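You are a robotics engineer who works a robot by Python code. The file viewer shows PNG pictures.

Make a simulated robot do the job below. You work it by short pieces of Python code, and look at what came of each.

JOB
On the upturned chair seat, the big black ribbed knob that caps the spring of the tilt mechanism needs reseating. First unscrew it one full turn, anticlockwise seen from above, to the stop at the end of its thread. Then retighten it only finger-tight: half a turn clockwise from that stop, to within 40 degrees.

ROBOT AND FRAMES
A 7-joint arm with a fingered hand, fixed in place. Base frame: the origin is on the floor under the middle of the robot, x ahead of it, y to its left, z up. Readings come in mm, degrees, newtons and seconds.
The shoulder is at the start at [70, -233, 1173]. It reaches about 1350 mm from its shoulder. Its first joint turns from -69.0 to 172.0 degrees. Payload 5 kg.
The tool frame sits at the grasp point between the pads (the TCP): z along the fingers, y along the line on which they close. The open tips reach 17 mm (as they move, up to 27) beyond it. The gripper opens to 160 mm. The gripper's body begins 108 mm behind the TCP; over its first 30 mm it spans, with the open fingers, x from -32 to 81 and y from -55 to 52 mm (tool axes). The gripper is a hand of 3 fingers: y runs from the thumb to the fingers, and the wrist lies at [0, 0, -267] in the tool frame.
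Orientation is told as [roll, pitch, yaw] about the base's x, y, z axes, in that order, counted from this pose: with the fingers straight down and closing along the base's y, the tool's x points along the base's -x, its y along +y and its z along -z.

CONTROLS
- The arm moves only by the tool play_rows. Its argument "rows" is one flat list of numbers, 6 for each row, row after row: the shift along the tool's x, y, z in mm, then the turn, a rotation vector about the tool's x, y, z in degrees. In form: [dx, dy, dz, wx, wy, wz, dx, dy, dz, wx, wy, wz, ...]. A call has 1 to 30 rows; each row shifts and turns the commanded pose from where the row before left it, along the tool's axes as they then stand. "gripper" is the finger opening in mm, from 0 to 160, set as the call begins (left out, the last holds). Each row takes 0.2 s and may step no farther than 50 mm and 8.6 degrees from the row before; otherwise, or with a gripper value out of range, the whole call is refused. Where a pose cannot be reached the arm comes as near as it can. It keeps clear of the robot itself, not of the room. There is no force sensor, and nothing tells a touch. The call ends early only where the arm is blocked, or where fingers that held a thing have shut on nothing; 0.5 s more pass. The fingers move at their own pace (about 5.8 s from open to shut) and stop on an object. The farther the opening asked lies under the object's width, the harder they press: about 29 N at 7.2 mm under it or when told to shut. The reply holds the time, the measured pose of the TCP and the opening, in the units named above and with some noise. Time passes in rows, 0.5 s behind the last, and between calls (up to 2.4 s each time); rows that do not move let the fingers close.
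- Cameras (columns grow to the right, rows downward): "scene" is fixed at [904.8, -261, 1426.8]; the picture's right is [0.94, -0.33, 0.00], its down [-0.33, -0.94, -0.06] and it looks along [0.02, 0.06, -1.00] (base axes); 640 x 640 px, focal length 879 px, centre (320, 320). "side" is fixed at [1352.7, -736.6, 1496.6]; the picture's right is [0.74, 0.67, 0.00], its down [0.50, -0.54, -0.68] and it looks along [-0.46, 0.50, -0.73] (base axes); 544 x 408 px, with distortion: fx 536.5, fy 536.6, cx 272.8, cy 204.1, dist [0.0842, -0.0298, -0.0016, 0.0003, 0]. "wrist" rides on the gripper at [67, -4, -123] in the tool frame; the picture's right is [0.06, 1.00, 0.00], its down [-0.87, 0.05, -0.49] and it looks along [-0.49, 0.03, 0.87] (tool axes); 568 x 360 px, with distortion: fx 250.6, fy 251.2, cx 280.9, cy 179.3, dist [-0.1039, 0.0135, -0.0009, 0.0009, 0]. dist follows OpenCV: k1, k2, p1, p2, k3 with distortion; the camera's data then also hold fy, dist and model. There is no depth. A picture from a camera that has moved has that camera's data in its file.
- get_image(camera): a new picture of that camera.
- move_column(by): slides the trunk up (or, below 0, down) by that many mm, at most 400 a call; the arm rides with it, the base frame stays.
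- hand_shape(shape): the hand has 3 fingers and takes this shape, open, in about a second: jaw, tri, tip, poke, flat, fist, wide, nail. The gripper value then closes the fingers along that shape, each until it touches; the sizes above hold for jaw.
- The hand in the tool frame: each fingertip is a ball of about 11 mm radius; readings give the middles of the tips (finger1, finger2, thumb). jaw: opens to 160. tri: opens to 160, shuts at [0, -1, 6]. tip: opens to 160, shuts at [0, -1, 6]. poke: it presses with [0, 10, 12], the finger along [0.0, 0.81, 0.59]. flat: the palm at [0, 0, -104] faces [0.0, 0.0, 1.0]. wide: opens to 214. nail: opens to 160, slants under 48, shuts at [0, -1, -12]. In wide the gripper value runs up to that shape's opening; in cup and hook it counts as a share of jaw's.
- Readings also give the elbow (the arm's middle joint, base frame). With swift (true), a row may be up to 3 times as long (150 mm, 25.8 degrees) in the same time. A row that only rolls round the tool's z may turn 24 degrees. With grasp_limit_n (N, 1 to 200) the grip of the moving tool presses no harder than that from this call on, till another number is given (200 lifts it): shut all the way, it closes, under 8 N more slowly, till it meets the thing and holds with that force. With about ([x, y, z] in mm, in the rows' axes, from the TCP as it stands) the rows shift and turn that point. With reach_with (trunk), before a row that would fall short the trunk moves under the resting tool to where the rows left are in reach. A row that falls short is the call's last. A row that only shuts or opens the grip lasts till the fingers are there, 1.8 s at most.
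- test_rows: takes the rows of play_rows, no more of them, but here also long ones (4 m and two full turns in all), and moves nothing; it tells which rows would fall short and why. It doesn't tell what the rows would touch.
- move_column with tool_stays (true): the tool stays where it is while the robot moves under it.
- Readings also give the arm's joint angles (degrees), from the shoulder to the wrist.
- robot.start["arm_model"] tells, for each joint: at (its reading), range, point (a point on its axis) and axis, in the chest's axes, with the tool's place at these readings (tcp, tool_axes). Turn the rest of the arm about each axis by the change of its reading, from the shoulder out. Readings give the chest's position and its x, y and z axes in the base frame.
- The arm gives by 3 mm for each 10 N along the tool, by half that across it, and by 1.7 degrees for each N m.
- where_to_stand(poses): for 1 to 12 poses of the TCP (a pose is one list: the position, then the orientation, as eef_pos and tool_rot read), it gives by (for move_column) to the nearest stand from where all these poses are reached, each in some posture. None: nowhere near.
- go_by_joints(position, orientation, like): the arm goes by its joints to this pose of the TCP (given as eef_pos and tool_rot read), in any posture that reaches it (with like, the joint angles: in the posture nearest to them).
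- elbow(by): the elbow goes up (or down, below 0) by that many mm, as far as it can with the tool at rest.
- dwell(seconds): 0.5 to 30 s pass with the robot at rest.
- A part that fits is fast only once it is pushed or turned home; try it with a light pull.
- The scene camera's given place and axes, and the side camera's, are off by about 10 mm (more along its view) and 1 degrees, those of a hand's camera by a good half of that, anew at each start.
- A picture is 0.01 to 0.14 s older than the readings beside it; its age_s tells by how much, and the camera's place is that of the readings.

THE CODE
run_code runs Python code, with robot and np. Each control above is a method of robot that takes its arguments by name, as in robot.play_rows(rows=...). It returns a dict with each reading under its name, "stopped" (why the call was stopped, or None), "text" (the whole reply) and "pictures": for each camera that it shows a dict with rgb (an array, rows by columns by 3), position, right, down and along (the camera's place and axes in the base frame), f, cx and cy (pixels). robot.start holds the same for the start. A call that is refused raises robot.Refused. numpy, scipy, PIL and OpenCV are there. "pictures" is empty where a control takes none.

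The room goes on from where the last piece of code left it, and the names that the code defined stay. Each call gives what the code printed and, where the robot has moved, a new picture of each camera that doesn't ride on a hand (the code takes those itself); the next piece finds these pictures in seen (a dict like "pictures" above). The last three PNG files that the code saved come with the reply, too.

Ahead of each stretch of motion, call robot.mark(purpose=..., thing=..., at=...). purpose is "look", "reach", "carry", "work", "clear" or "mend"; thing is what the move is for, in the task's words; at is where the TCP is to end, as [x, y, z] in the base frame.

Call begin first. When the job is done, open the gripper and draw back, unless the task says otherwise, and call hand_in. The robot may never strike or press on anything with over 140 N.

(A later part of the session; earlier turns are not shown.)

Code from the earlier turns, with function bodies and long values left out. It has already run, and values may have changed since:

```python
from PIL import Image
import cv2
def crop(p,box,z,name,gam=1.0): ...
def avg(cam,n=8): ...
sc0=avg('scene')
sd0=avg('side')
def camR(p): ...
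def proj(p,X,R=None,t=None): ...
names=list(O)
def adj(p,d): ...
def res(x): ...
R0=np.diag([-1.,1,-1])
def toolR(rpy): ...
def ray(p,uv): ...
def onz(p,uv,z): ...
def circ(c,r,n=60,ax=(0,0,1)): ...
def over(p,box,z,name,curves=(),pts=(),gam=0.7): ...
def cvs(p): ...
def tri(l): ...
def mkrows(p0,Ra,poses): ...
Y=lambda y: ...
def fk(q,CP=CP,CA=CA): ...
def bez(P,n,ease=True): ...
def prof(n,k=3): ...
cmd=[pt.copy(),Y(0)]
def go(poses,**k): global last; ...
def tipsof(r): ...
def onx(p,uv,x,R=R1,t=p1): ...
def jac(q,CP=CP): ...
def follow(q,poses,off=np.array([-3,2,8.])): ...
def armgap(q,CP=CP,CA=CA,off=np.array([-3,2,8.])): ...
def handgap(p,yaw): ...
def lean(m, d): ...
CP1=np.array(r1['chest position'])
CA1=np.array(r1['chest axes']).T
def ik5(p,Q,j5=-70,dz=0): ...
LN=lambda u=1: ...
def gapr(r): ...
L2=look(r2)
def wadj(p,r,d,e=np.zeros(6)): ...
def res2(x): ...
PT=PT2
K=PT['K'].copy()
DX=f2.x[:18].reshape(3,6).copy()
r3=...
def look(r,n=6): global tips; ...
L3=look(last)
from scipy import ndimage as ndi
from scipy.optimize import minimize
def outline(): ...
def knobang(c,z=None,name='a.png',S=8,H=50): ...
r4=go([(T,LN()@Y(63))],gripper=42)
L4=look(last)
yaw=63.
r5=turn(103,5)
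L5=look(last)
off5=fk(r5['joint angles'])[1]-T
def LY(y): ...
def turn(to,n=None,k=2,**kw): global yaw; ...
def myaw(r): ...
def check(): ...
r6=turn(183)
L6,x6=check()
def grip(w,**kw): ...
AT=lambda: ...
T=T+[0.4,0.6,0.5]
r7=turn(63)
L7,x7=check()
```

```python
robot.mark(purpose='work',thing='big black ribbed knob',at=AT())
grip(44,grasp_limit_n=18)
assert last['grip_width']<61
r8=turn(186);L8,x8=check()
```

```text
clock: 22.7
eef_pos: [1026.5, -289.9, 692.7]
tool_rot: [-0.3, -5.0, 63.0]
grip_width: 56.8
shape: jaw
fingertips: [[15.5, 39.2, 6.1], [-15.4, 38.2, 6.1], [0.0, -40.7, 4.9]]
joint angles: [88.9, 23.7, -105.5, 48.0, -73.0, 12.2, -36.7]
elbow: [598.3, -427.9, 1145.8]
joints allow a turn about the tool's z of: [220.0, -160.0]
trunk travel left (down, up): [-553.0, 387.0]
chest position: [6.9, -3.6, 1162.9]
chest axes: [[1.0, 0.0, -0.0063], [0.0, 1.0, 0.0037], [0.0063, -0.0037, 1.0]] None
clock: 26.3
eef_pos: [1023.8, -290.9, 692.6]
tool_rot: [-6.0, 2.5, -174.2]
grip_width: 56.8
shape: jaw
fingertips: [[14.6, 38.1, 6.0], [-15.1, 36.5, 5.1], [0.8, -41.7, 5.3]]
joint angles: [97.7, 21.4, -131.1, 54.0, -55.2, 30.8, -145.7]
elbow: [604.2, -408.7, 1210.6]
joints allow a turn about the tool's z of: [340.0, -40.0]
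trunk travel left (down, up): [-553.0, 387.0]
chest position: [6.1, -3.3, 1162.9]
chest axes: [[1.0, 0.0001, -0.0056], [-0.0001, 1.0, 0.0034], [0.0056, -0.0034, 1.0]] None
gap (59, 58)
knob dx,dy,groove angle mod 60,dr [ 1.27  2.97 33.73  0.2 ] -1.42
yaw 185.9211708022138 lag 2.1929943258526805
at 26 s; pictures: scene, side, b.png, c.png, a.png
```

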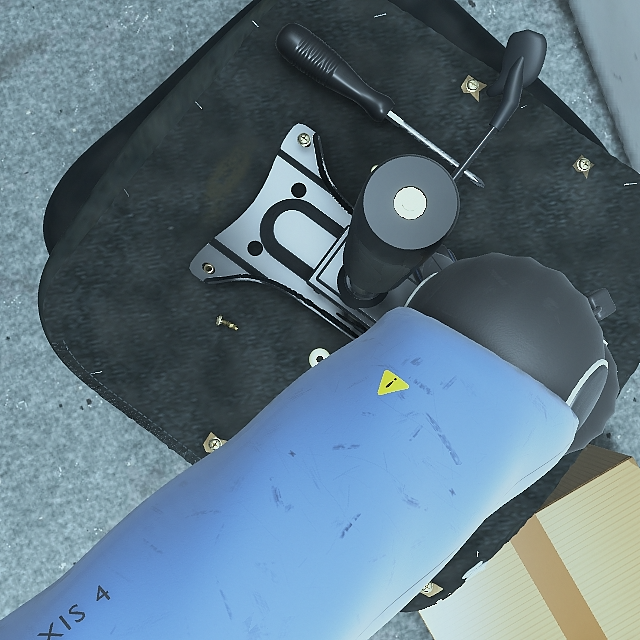

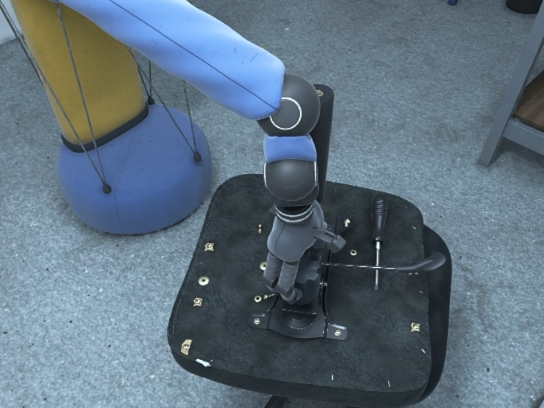

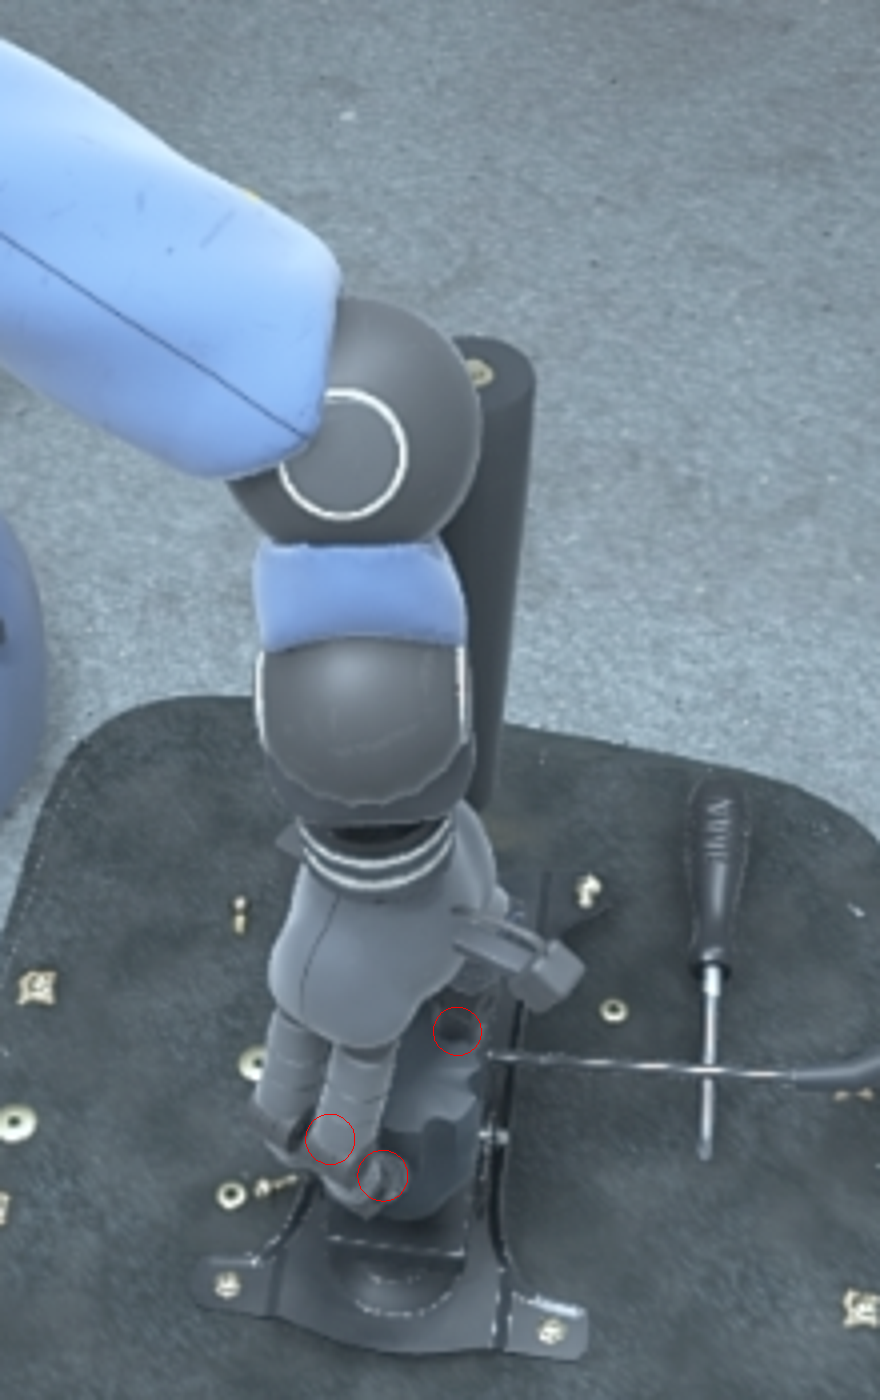

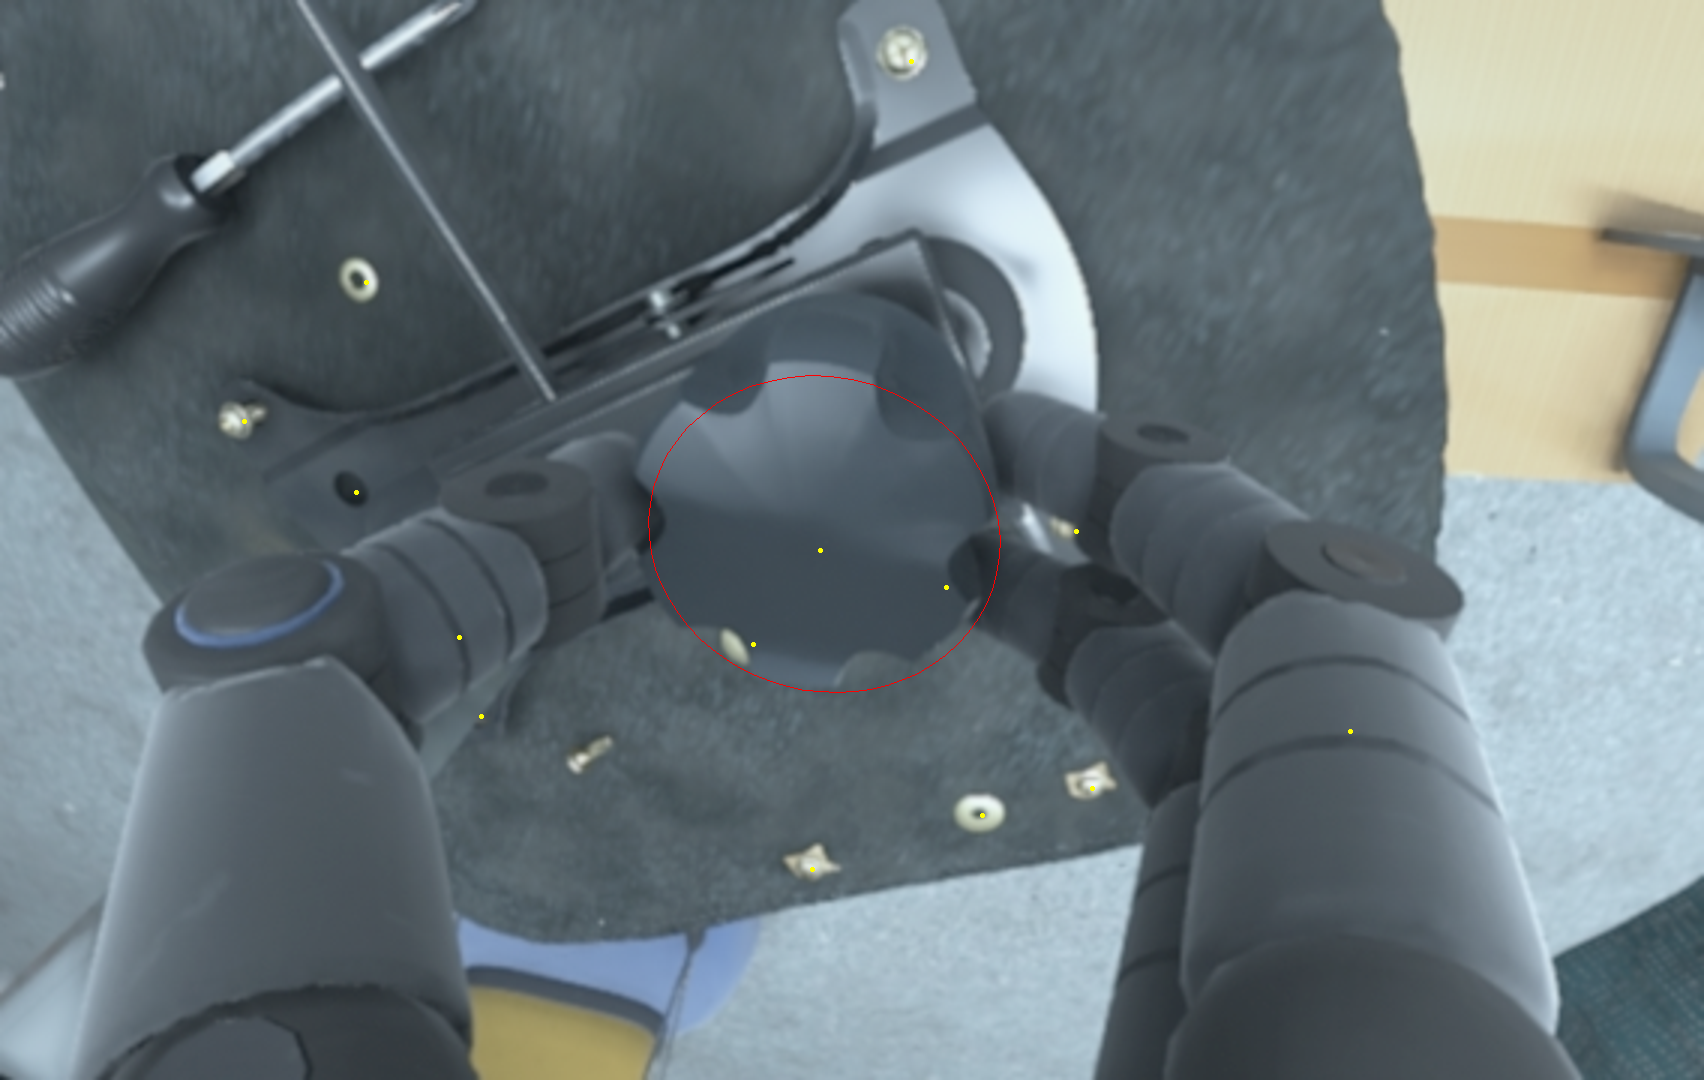

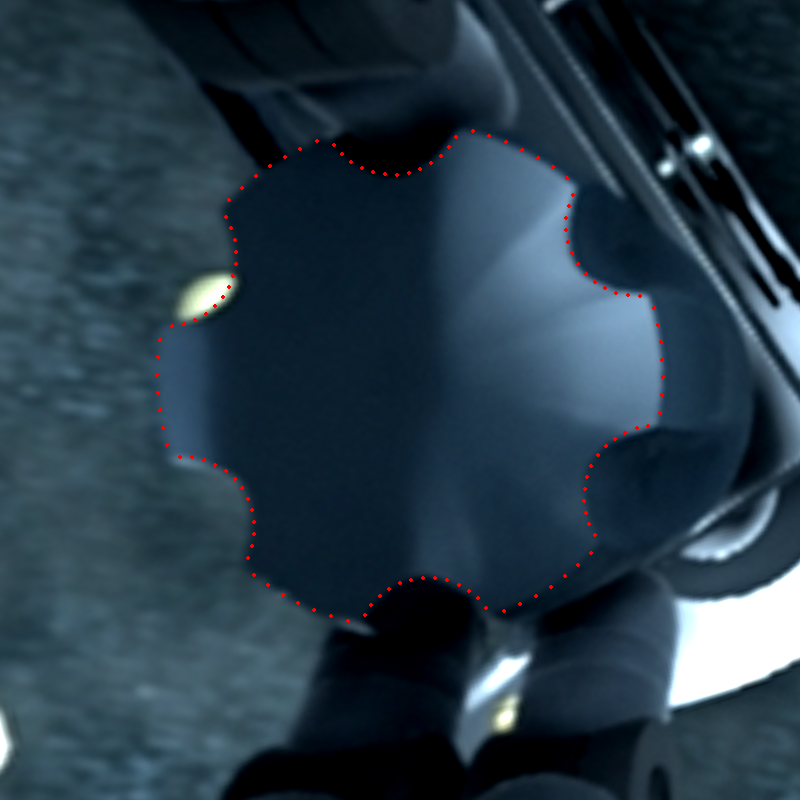

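```python
def track(A,B,uv,h=9):
    ga=cv2.GaussianBlur(A['rgb'].mean(2).astype(np.float32),(0,0),.8);gb=cv2.GaussianBlur(B['rgb'].mean(2).astype(np.float32),(0,0),.8)
    yy,xx=np.mgrid[-h:h+1,-h:h+1];t=ndi.map_coordinates(ga,[yy+uv[1],xx+uv[0]],order=1).ravel()
    c=lambda d:-np.corrcoef(t,ndi.map_coordinates(gb,[yy+uv[1]+d[1],xx+uv[0]+d[0]],order=1).ravel())[0,1]
    d0=min((np.array([i,j],float) for i in range(-10,11,2) for j in range(-10,11,2)),key=c)
    m=minimize(c,d0,method='Nelder-Mead',options=dict(initial_simplex=d0+np.array([[0,0],[1,0],[0,1]])));return m.x,-m.fun
SC0=adj(sc0,DX[0]);SD0=adj(sd0,DX[1])
def seatmove(B,A=SC0):
    a=[];b=[]
    for n in names:
        if n=='K':continue
        uv=proj(A,PT[n])[0];d,q=track(A,B,uv)
        if q>.93:a.append(PT[n][:2]);b.append(onz(A,uv+d,PT[n][2])[0,:2])
    a=np.array(a)-K[:2];b=np.array(b)-K[:2]
    M=np.zeros((2*len(a),3));M[::2,0]=1;M[1::2,1]=1;M[::2,2]=-a[:,1];M[1::2,2]=a[:,0]
    x=np.linalg.lstsq(M,(b-a).ravel(),rcond=None)[0];return len(a),np.r_[x[:2],np.degrees(x[2])],round(float(np.std(M@x-(b-a).ravel())),2)
for n,L in zip('2345678',(L2,L3,L4,L5,L6,L7,L8)):print(n,seatmove(L[0]),seatmove(L[1],SD0))
ims=[Image.fromarray(np.clip((p['rgb'].astype(float)-15)*2.3,0,255).astype(np.uint8)).crop((275,245,330,320)).resize((440,600),Image.BICUBIC) for p in (SD0,L6[1],L8[1])]
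W=Image.new('RGB',(1320,600));[W.paste(i,(440*k,0)) for k,i in enumerate(ims)];W.save('a.png')
ims=[Image.fromarray(np.clip((p['rgb'].astype(float)-15)*2.3,0,255).astype(np.uint8)).crop((330,210,480,330)).resize((750,600),Image.BICUBIC) for p in (L6[0],L8[0])]
W=Image.new('RGB',(1500,600));[W.paste(i,(750*k,0)) for k,i in enumerate(ims)];W.save('b.png')
```

```text
2 (10, array([-0.02, -0.02,  0.  ]), 0.04) (13, array([ 0.01, -0.04, -0.01]), 0.08)
3 (10, array([-0.03, -0.01, -0.  ]), 0.04) (12, array([ 0.01, -0.02, -0.  ]), 0.07)
4 (10, array([-0.07, -0.02, -0.01]), 0.04) (12, array([ 0.  ,  0.02, -0.  ]), 0.11)
5 (9, array([-0.13, -0.01, -0.03]), 0.05) (11, array([-0.12, -0.16, -0.04]), 0.18)
6 (6, array([-0.38, -0.04, -0.14]), 0.15) (10, array([-0.34, -0.31, -0.15]), 0.27)
7 (10, array([-0.47, -0.15, -0.17]), 0.14) (12, array([-0.45, -0.24, -0.17]), 0.19)
8 (6, array([0.74, 0.14, 0.28]), 0.17) (11, array([0.82, 0.11, 0.29]), 0.2)
at 26 s; pictures: a.png, b.png
```

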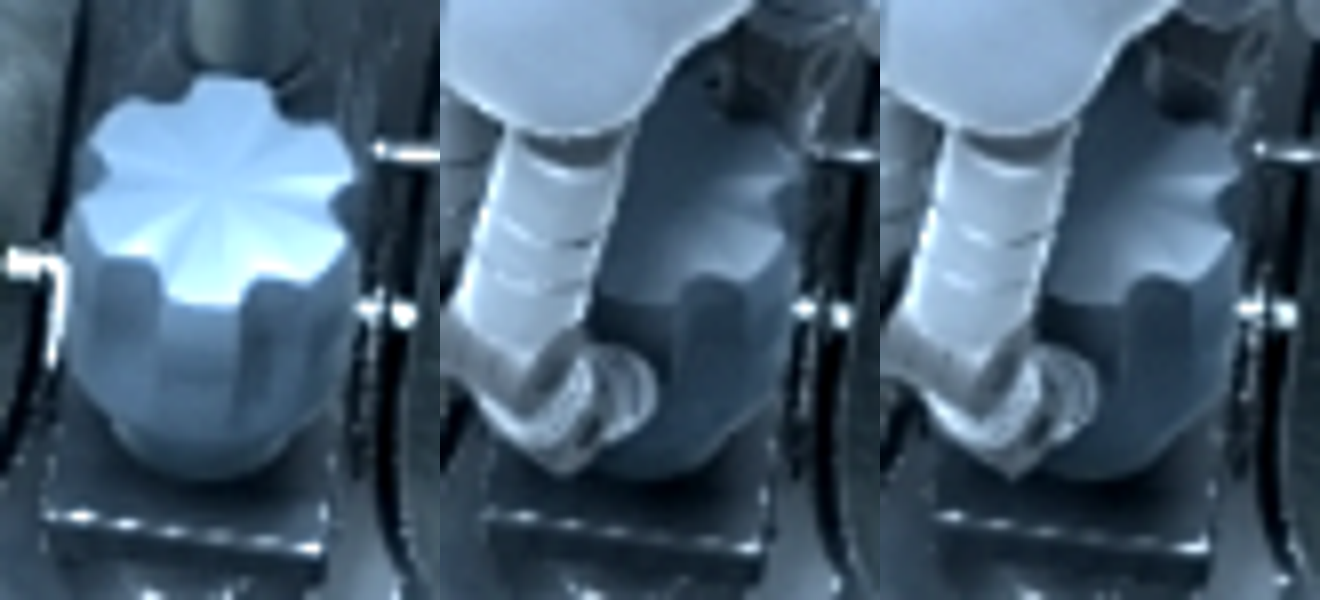

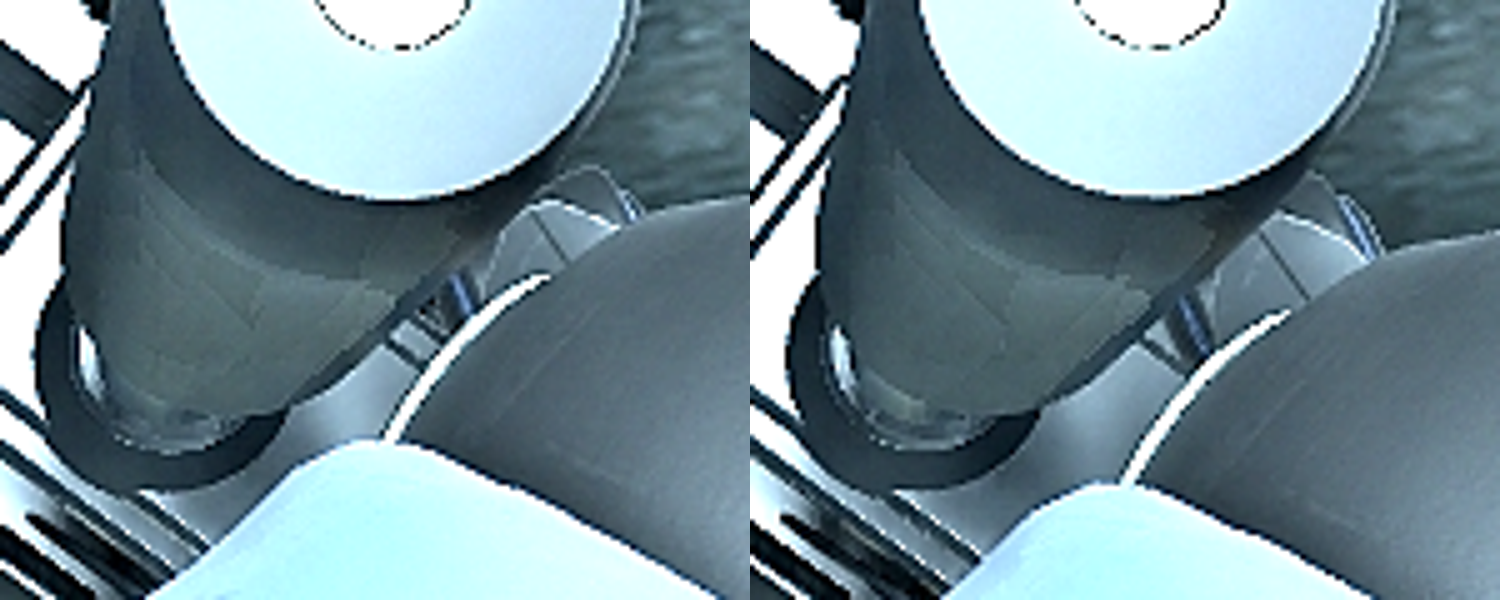

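```python
robot.mark(purpose='clear',thing='big black ribbed knob',at=AT())
grip(80)
assert last['grip_width']>76
robot.mark(purpose='reach',thing='big black ribbed knob',at=AT())
r9=turn(62);L9,x9=check();print(seatmove(L9[0]))
assert r9['stopped'] is None and gapr(r9)[0]>66
robot.mark(purpose='work',thing='big black ribbed knob',at=AT())
grip(44)
r10=turn(152);L10,x10=check();print(seatmove(L10[0]))
```

```text
clock: 27.7
eef_pos: [1024.9, -290.4, 693.4]
tool_rot: [-7.0, 3.0, -174.3]
grip_width: 79.8
shape: jaw
fingertips: [[14.6, 50.1, 5.6], [-15.0, 50.5, 7.0], [-0.2, -51.5, 5.0]]
joint angles: [97.7, 22.1, -130.5, 54.4, -54.5, 30.9, -145.9]
elbow: [602.3, -415.9, 1209.3]
joints allow a turn about the tool's z of: [340.0, -40.0]
trunk travel left (down, up): [-553.0, 387.0]
chest position: [6.5, -3.5, 1163.0]
chest axes: [[1.0, 0.0001, -0.0059], [0.0, 1.0, 0.0036], [0.0059, -0.0036, 1.0]] None
clock: 31.2
eef_pos: [1025.2, -290.0, 691.0]
tool_rot: [-0.5, -4.9, 62.0]
grip_width: 79.6
shape: jaw
fingertips: [[14.6, 50.1, 5.6], [-15.0, 50.5, 7.0], [-0.2, -51.5, 5.0]]
joint angles: [89.0, 23.9, -105.7, 48.5, -72.6, 12.1, -35.2]
elbow: [596.5, -429.5, 1141.7]
joints allow a turn about the tool's z of: [210.0, -160.0]
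trunk travel left (down, up): [-553.0, 387.0]
chest position: [6.5, -3.4, 1163.1]
chest axes: [[1.0, 0.0001, -0.0059], [-0.0001, 1.0, 0.0035], [0.0059, -0.0035, 1.0]] None
gap (73, 66)
knob dx,dy,groove angle mod 60,dr [ 3.51  0.94 33.86  0.24] -1.49
yaw 61.98536221436177 lag -1.8763841043918248
(8, array([0.78, 0.14, 0.3 ]), 0.15)
clock: 32.4
eef_pos: [1026.0, -291.2, 690.7]
tool_rot: [-0.4, -5.0, 62.0]
grip_width: 57.3
shape: jaw
fingertips: [[14.8, 37.7, 6.8], [-15.0, 38.6, 5.6], [-0.4, -40.8, 4.4]]
joint angles: [89.0, 24.0, -105.7, 48.6, -72.6, 12.1, -35.4]
elbow: [596.5, -429.5, 1141.7]
joints allow a turn about the tool's z of: [210.0, -160.0]
trunk travel left (down, up): [-553.0, 387.0]
chest position: [7.0, -3.7, 1163.3]
chest axes: [[1.0, 0.0, -0.0064], [0.0, 1.0, 0.0038], [0.0064, -0.0038, 1.0]] None
clock: 35.1
eef_pos: [1025.8, -291.5, 692.4]
tool_rot: [-5.4, -0.6, 151.8]
grip_width: 56.8
shape: jaw
fingertips: [[15.0, 37.0, 5.4], [-14.5, 37.1, 4.5], [0.2, -41.8, 6.4]]
joint angles: [96.4, 21.8, -126.9, 53.1, -59.2, 27.4, -114.4]
elbow: [602.2, -414.0, 1202.4]
joints allow a turn about the tool's z of: [310.0, -70.0]
trunk travel left (down, up): [-553.0, 387.0]
chest position: [8.0, -4.5, 1162.5]
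chest axes: [[1.0, 0.0, -0.0067], [0.0, 1.0, 0.0033], [0.0067, -0.0033, 1.0]] None
gap (59, 57)
knob dx,dy,groove angle mod 60,dr [0.73 3.93 3.09 0.53] -1.08
yaw 151.76283595853107 lag -1.3269712870473143
(6, array([0.65, 0.16, 0.25]), 0.13)
at 35 s; pictures: scene, side, b.png, c.png, a.png
```

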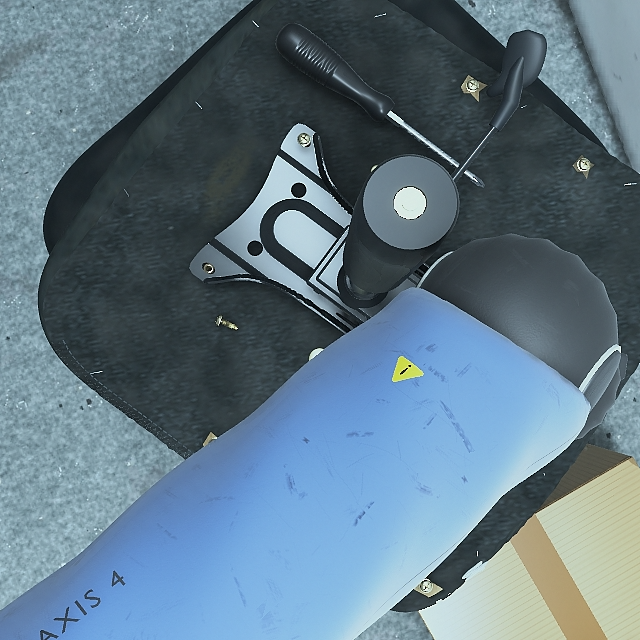

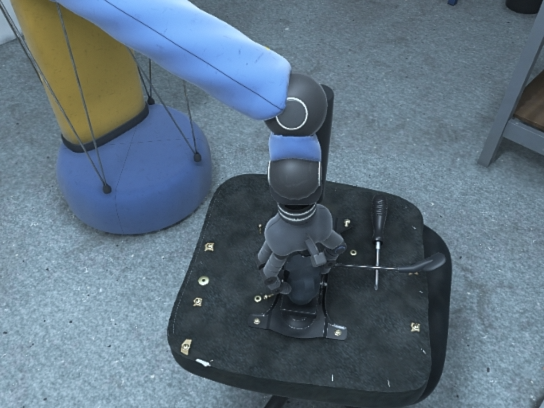

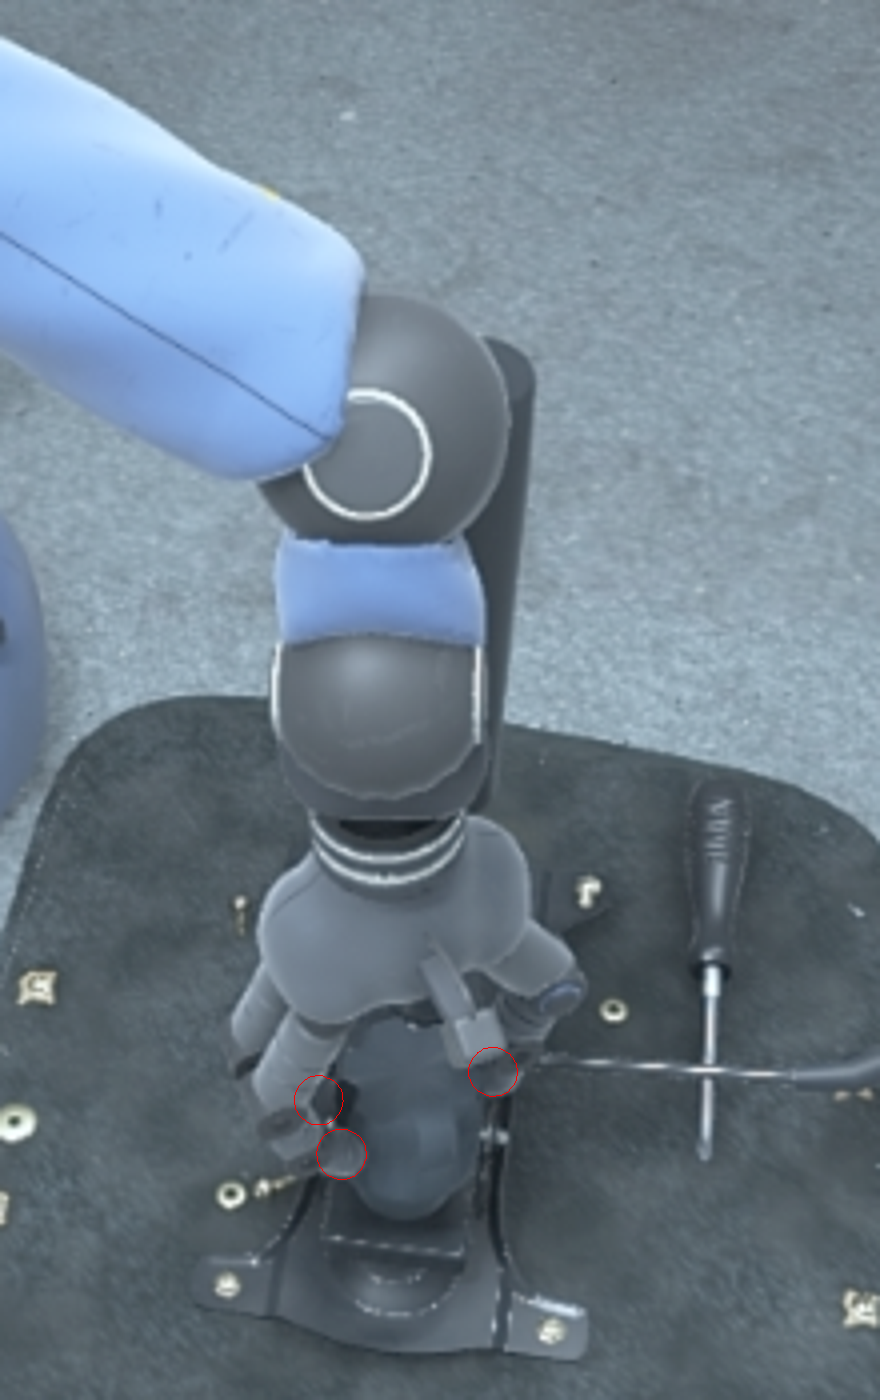

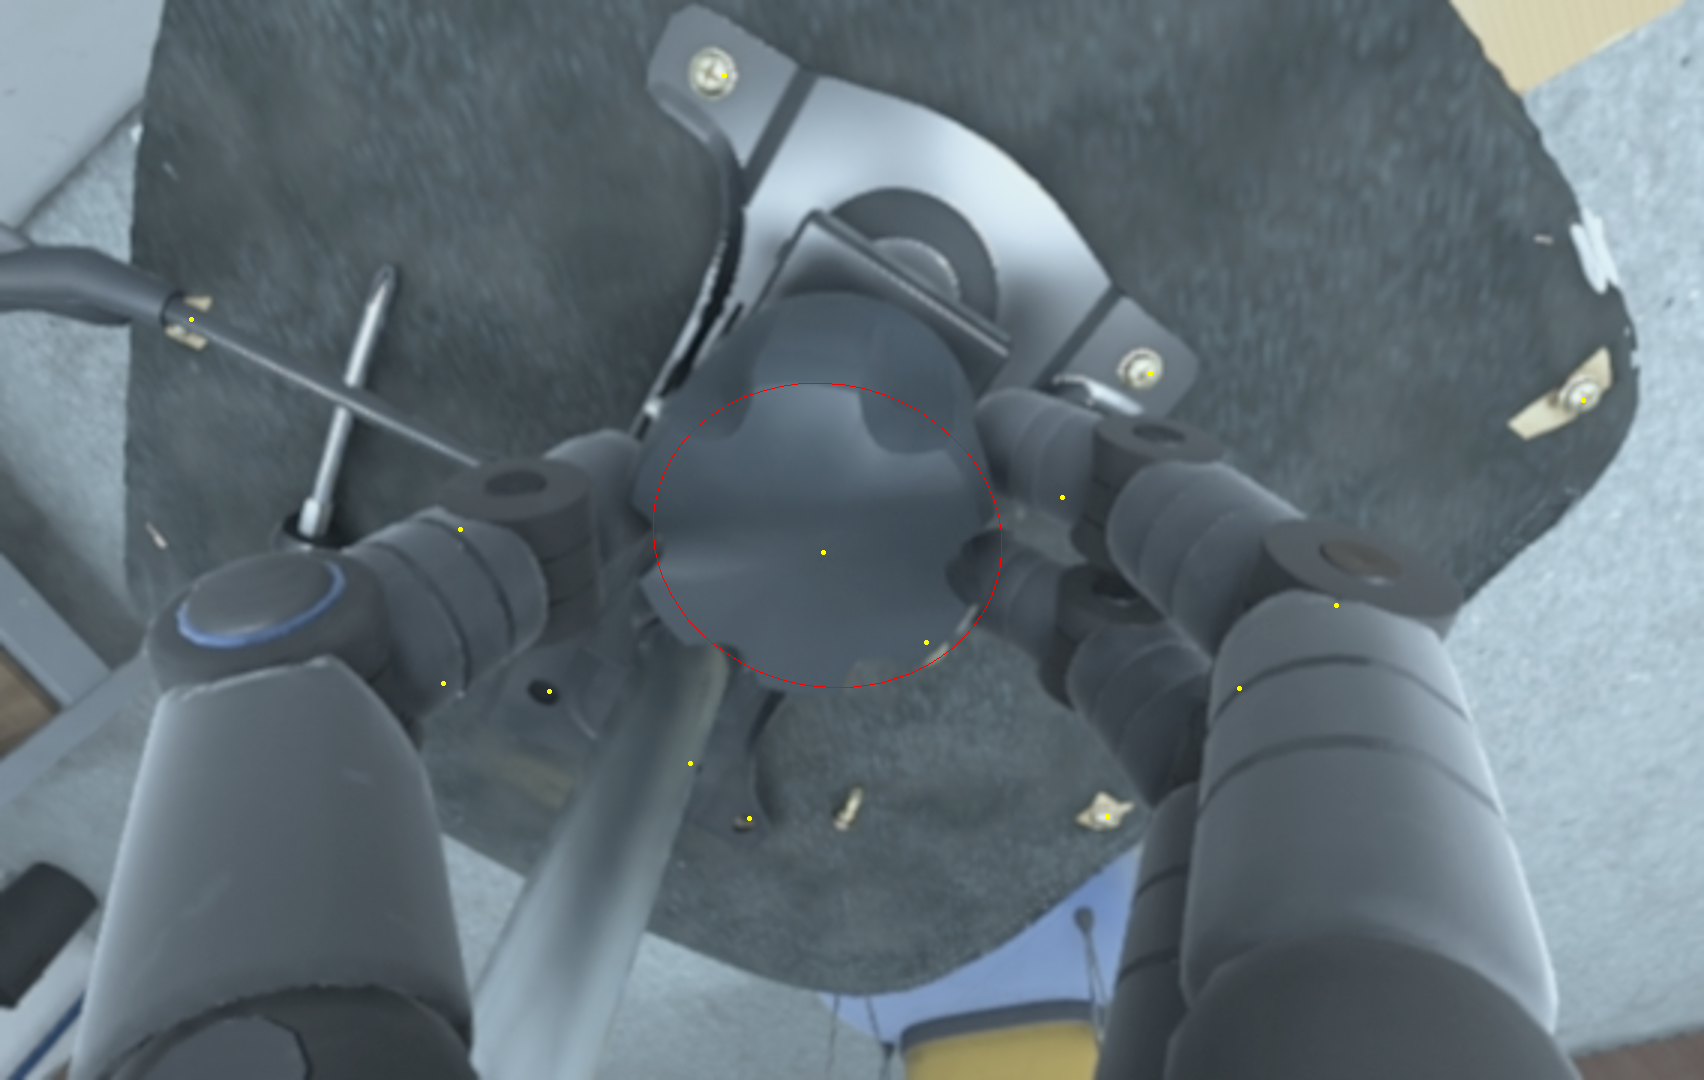

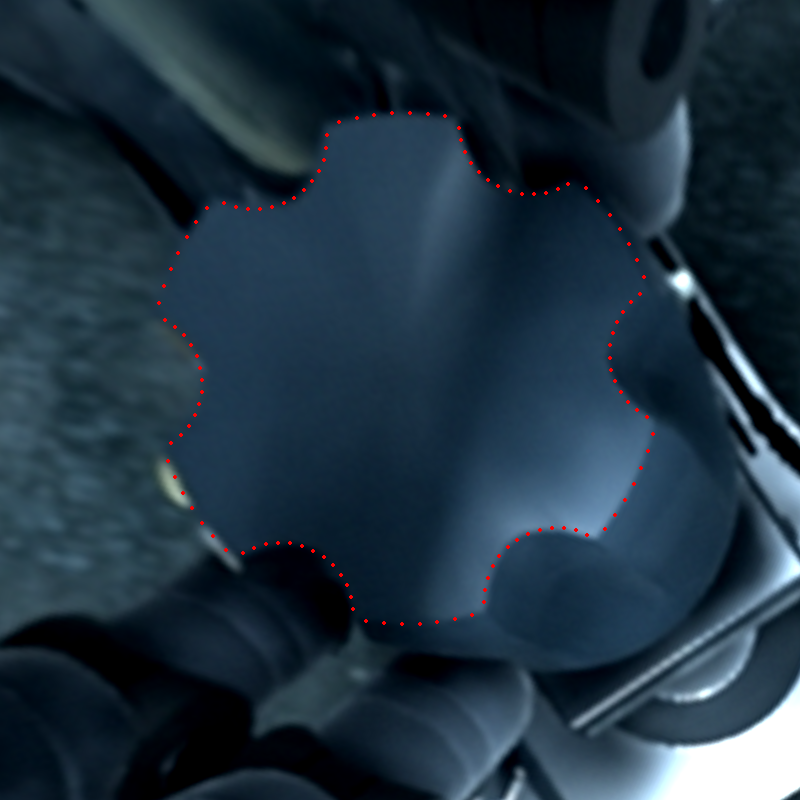

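```python
robot.mark(purpose='work',thing='big black ribbed knob',at=AT())
r11=turn(189.5,n=9,k=3);L11,x11=check();print(seatmove(L11[0]))
```

```text
clock: 37.2
eef_pos: [1024.1, -290.8, 693.6]
tool_rot: [-6.6, 2.9, -171.2]
grip_width: 56.2
shape: jaw
fingertips: [[15.1, 38.5, 6.1], [-15.1, 37.2, 5.7], [0.1, -41.3, 5.5]]
joint angles: [97.7, 21.5, -131.8, 54.1, -53.9, 31.7, -148.1]
elbow: [602.4, -415.1, 1214.7]
joints allow a turn about the tool's z of: [340.0, -30.0]
trunk travel left (down, up): [-553.0, 387.0]
chest position: [7.0, -3.6, 1166.9]
chest axes: [[1.0, -0.0001, -0.0058], [0.0001, 1.0, 0.0034], [0.0058, -0.0034, 1.0]] None
gap (63, 62)
knob dx,dy,groove angle mod 60,dr [ 1.91  3.62 33.71  0.28] -1.46
yaw 188.9486588448324 lag 5.2341926820274125
(5, array([1.37, 0.41, 0.55]), 0.05)
at 37 s; pictures: scene, side, b.png, c.png, a.png
```

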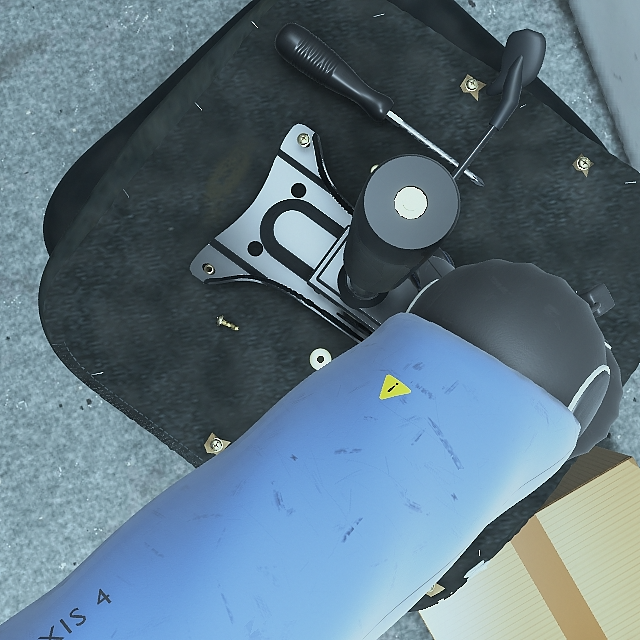

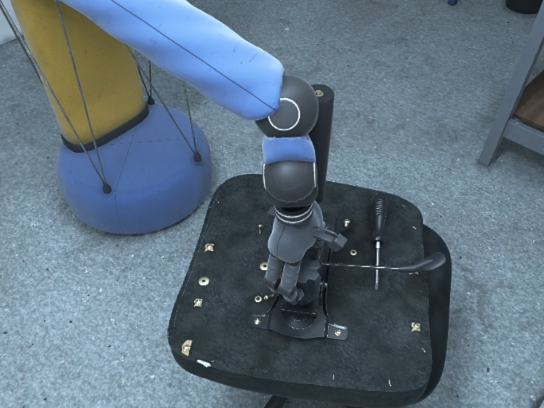

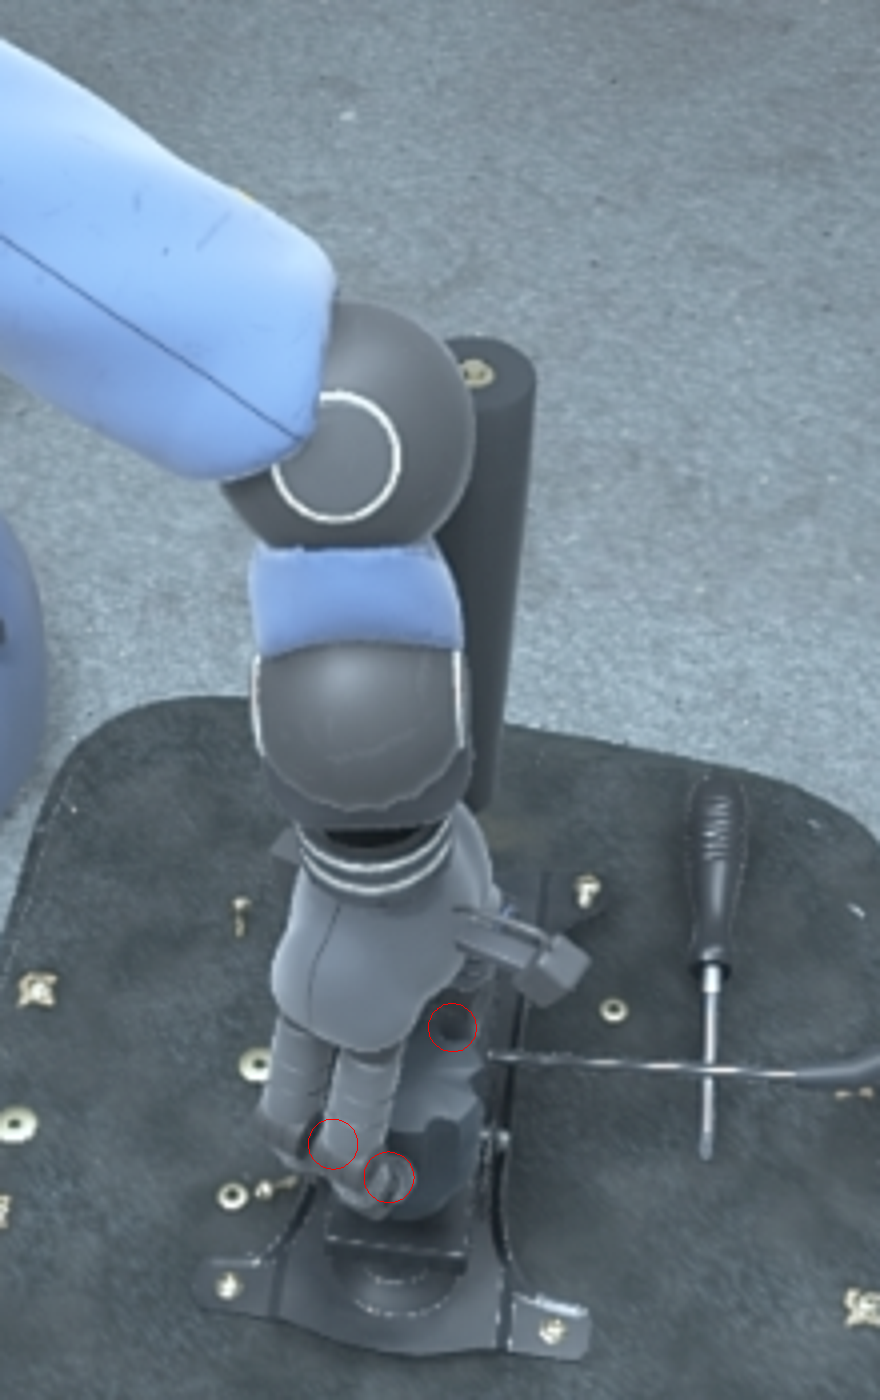

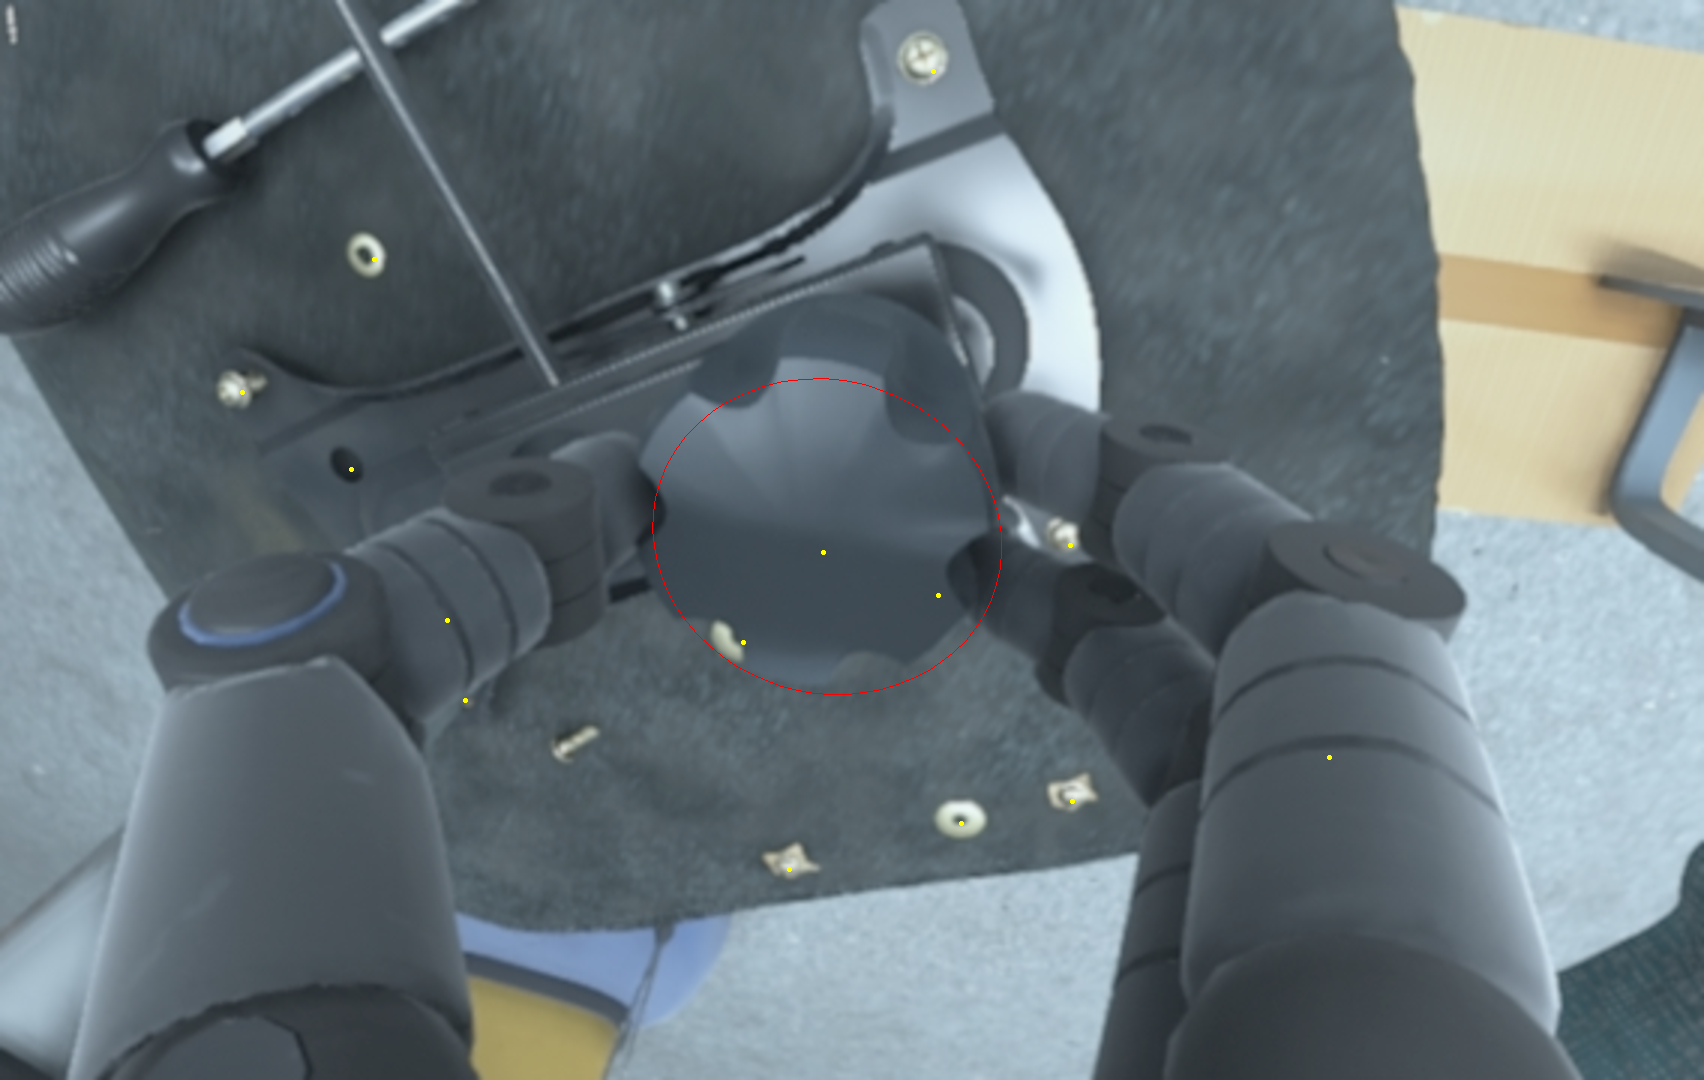

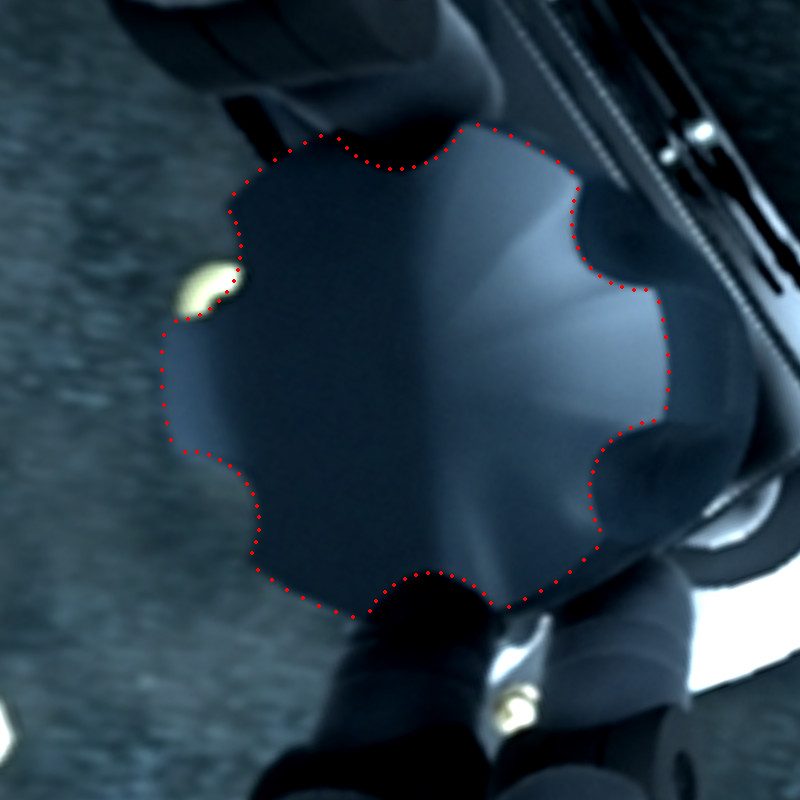

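```python
def rect(c,x,rot=0,S=5,H=36):
    g=(np.arange(2*H*S)+.5)/S-H;XX,YY=np.meshgrid(g,-g);t=np.radians(rot)
    X2=XX*np.cos(t)-YY*np.sin(t)+x[0];Y2=XX*np.sin(t)+YY*np.cos(t)+x[1]
    U=proj(c,np.c_[X2.ravel()+K[0],Y2.ravel()+K[1],np.full(XX.size,K[2])])-.5
    return cv2.remap(c['rgb'].mean(2).astype(np.float32),U[:,0].reshape(XX.shape).astype(np.float32),U[:,1].reshape(XX.shape).astype(np.float32),cv2.INTER_CUBIC)
x3=knobang(L3[2]);x4=knobang(L4[2])
I=[rect(L[2],x,x[2]) for L,x in((L3,x3),(L4,x4),(L7,x7),(L9,x9))]
hp=[ndi.gaussian_filter(i,1.5)-ndi.gaussian_filter(i,8) for i in I]
Image.fromarray(np.clip(np.vstack([np.hstack([(i-70)*3 for i in I]),np.hstack(hp)*40+128]),0,255).astype(np.uint8)).save('a.png')
ims=[Image.fromarray(np.clip((L[2]['rgb'].astype(float)-45)*3,0,255).astype(np.uint8)).crop((205,80,345,240)).resize((560,640),Image.BICUBIC) for L in (L3,L7,L9,L6,L8,L11)]
W=Image.new('RGB',(1680,1280));[W.paste(i,(560*(k%3),640*(k//3))) for k,i in enumerate(ims)];W.save('b.png')
for n,r,y in(('3',r3,63),('5',r5,103),('6',r6,183),('7',r7,63),('8',r8,186),('9',r9,62),('10',r10,152),('11',r11,189.5)):
    P,t,R=fk(r['joint angles'],np.array(r['chest position']),np.array(r['chest axes']).T);M=LY(y).T@R@R0
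    print(n,t,round(np.degrees(np.arctan2(M[1,0],M[0,0]))%360-y,2))
```

```text
knob dx,dy,groove angle mod 60,dr [ 2.78  0.51 33.32  0.12] -1.48
knob dx,dy,groove angle mod 60,dr [ 1.45  0.93 33.11  0.34] -1.51
3 [1022.34 -288.21  698.16] 0.0
5 [1022.75 -288.47  697.59] -0.34
6 [1021.66 -288.05  698.11] -0.09
7 [1021.05 -286.8   698.56] -0.03
8 [1020.22 -288.43  699.21] -0.16
9 [1021.61 -287.18  698.97] -0.05
10 [1021.98 -289.53  698.73] -0.16
11 [1020.83 -288.59  699.95] -0.71
at 37 s; pictures: a.png, b.png
```

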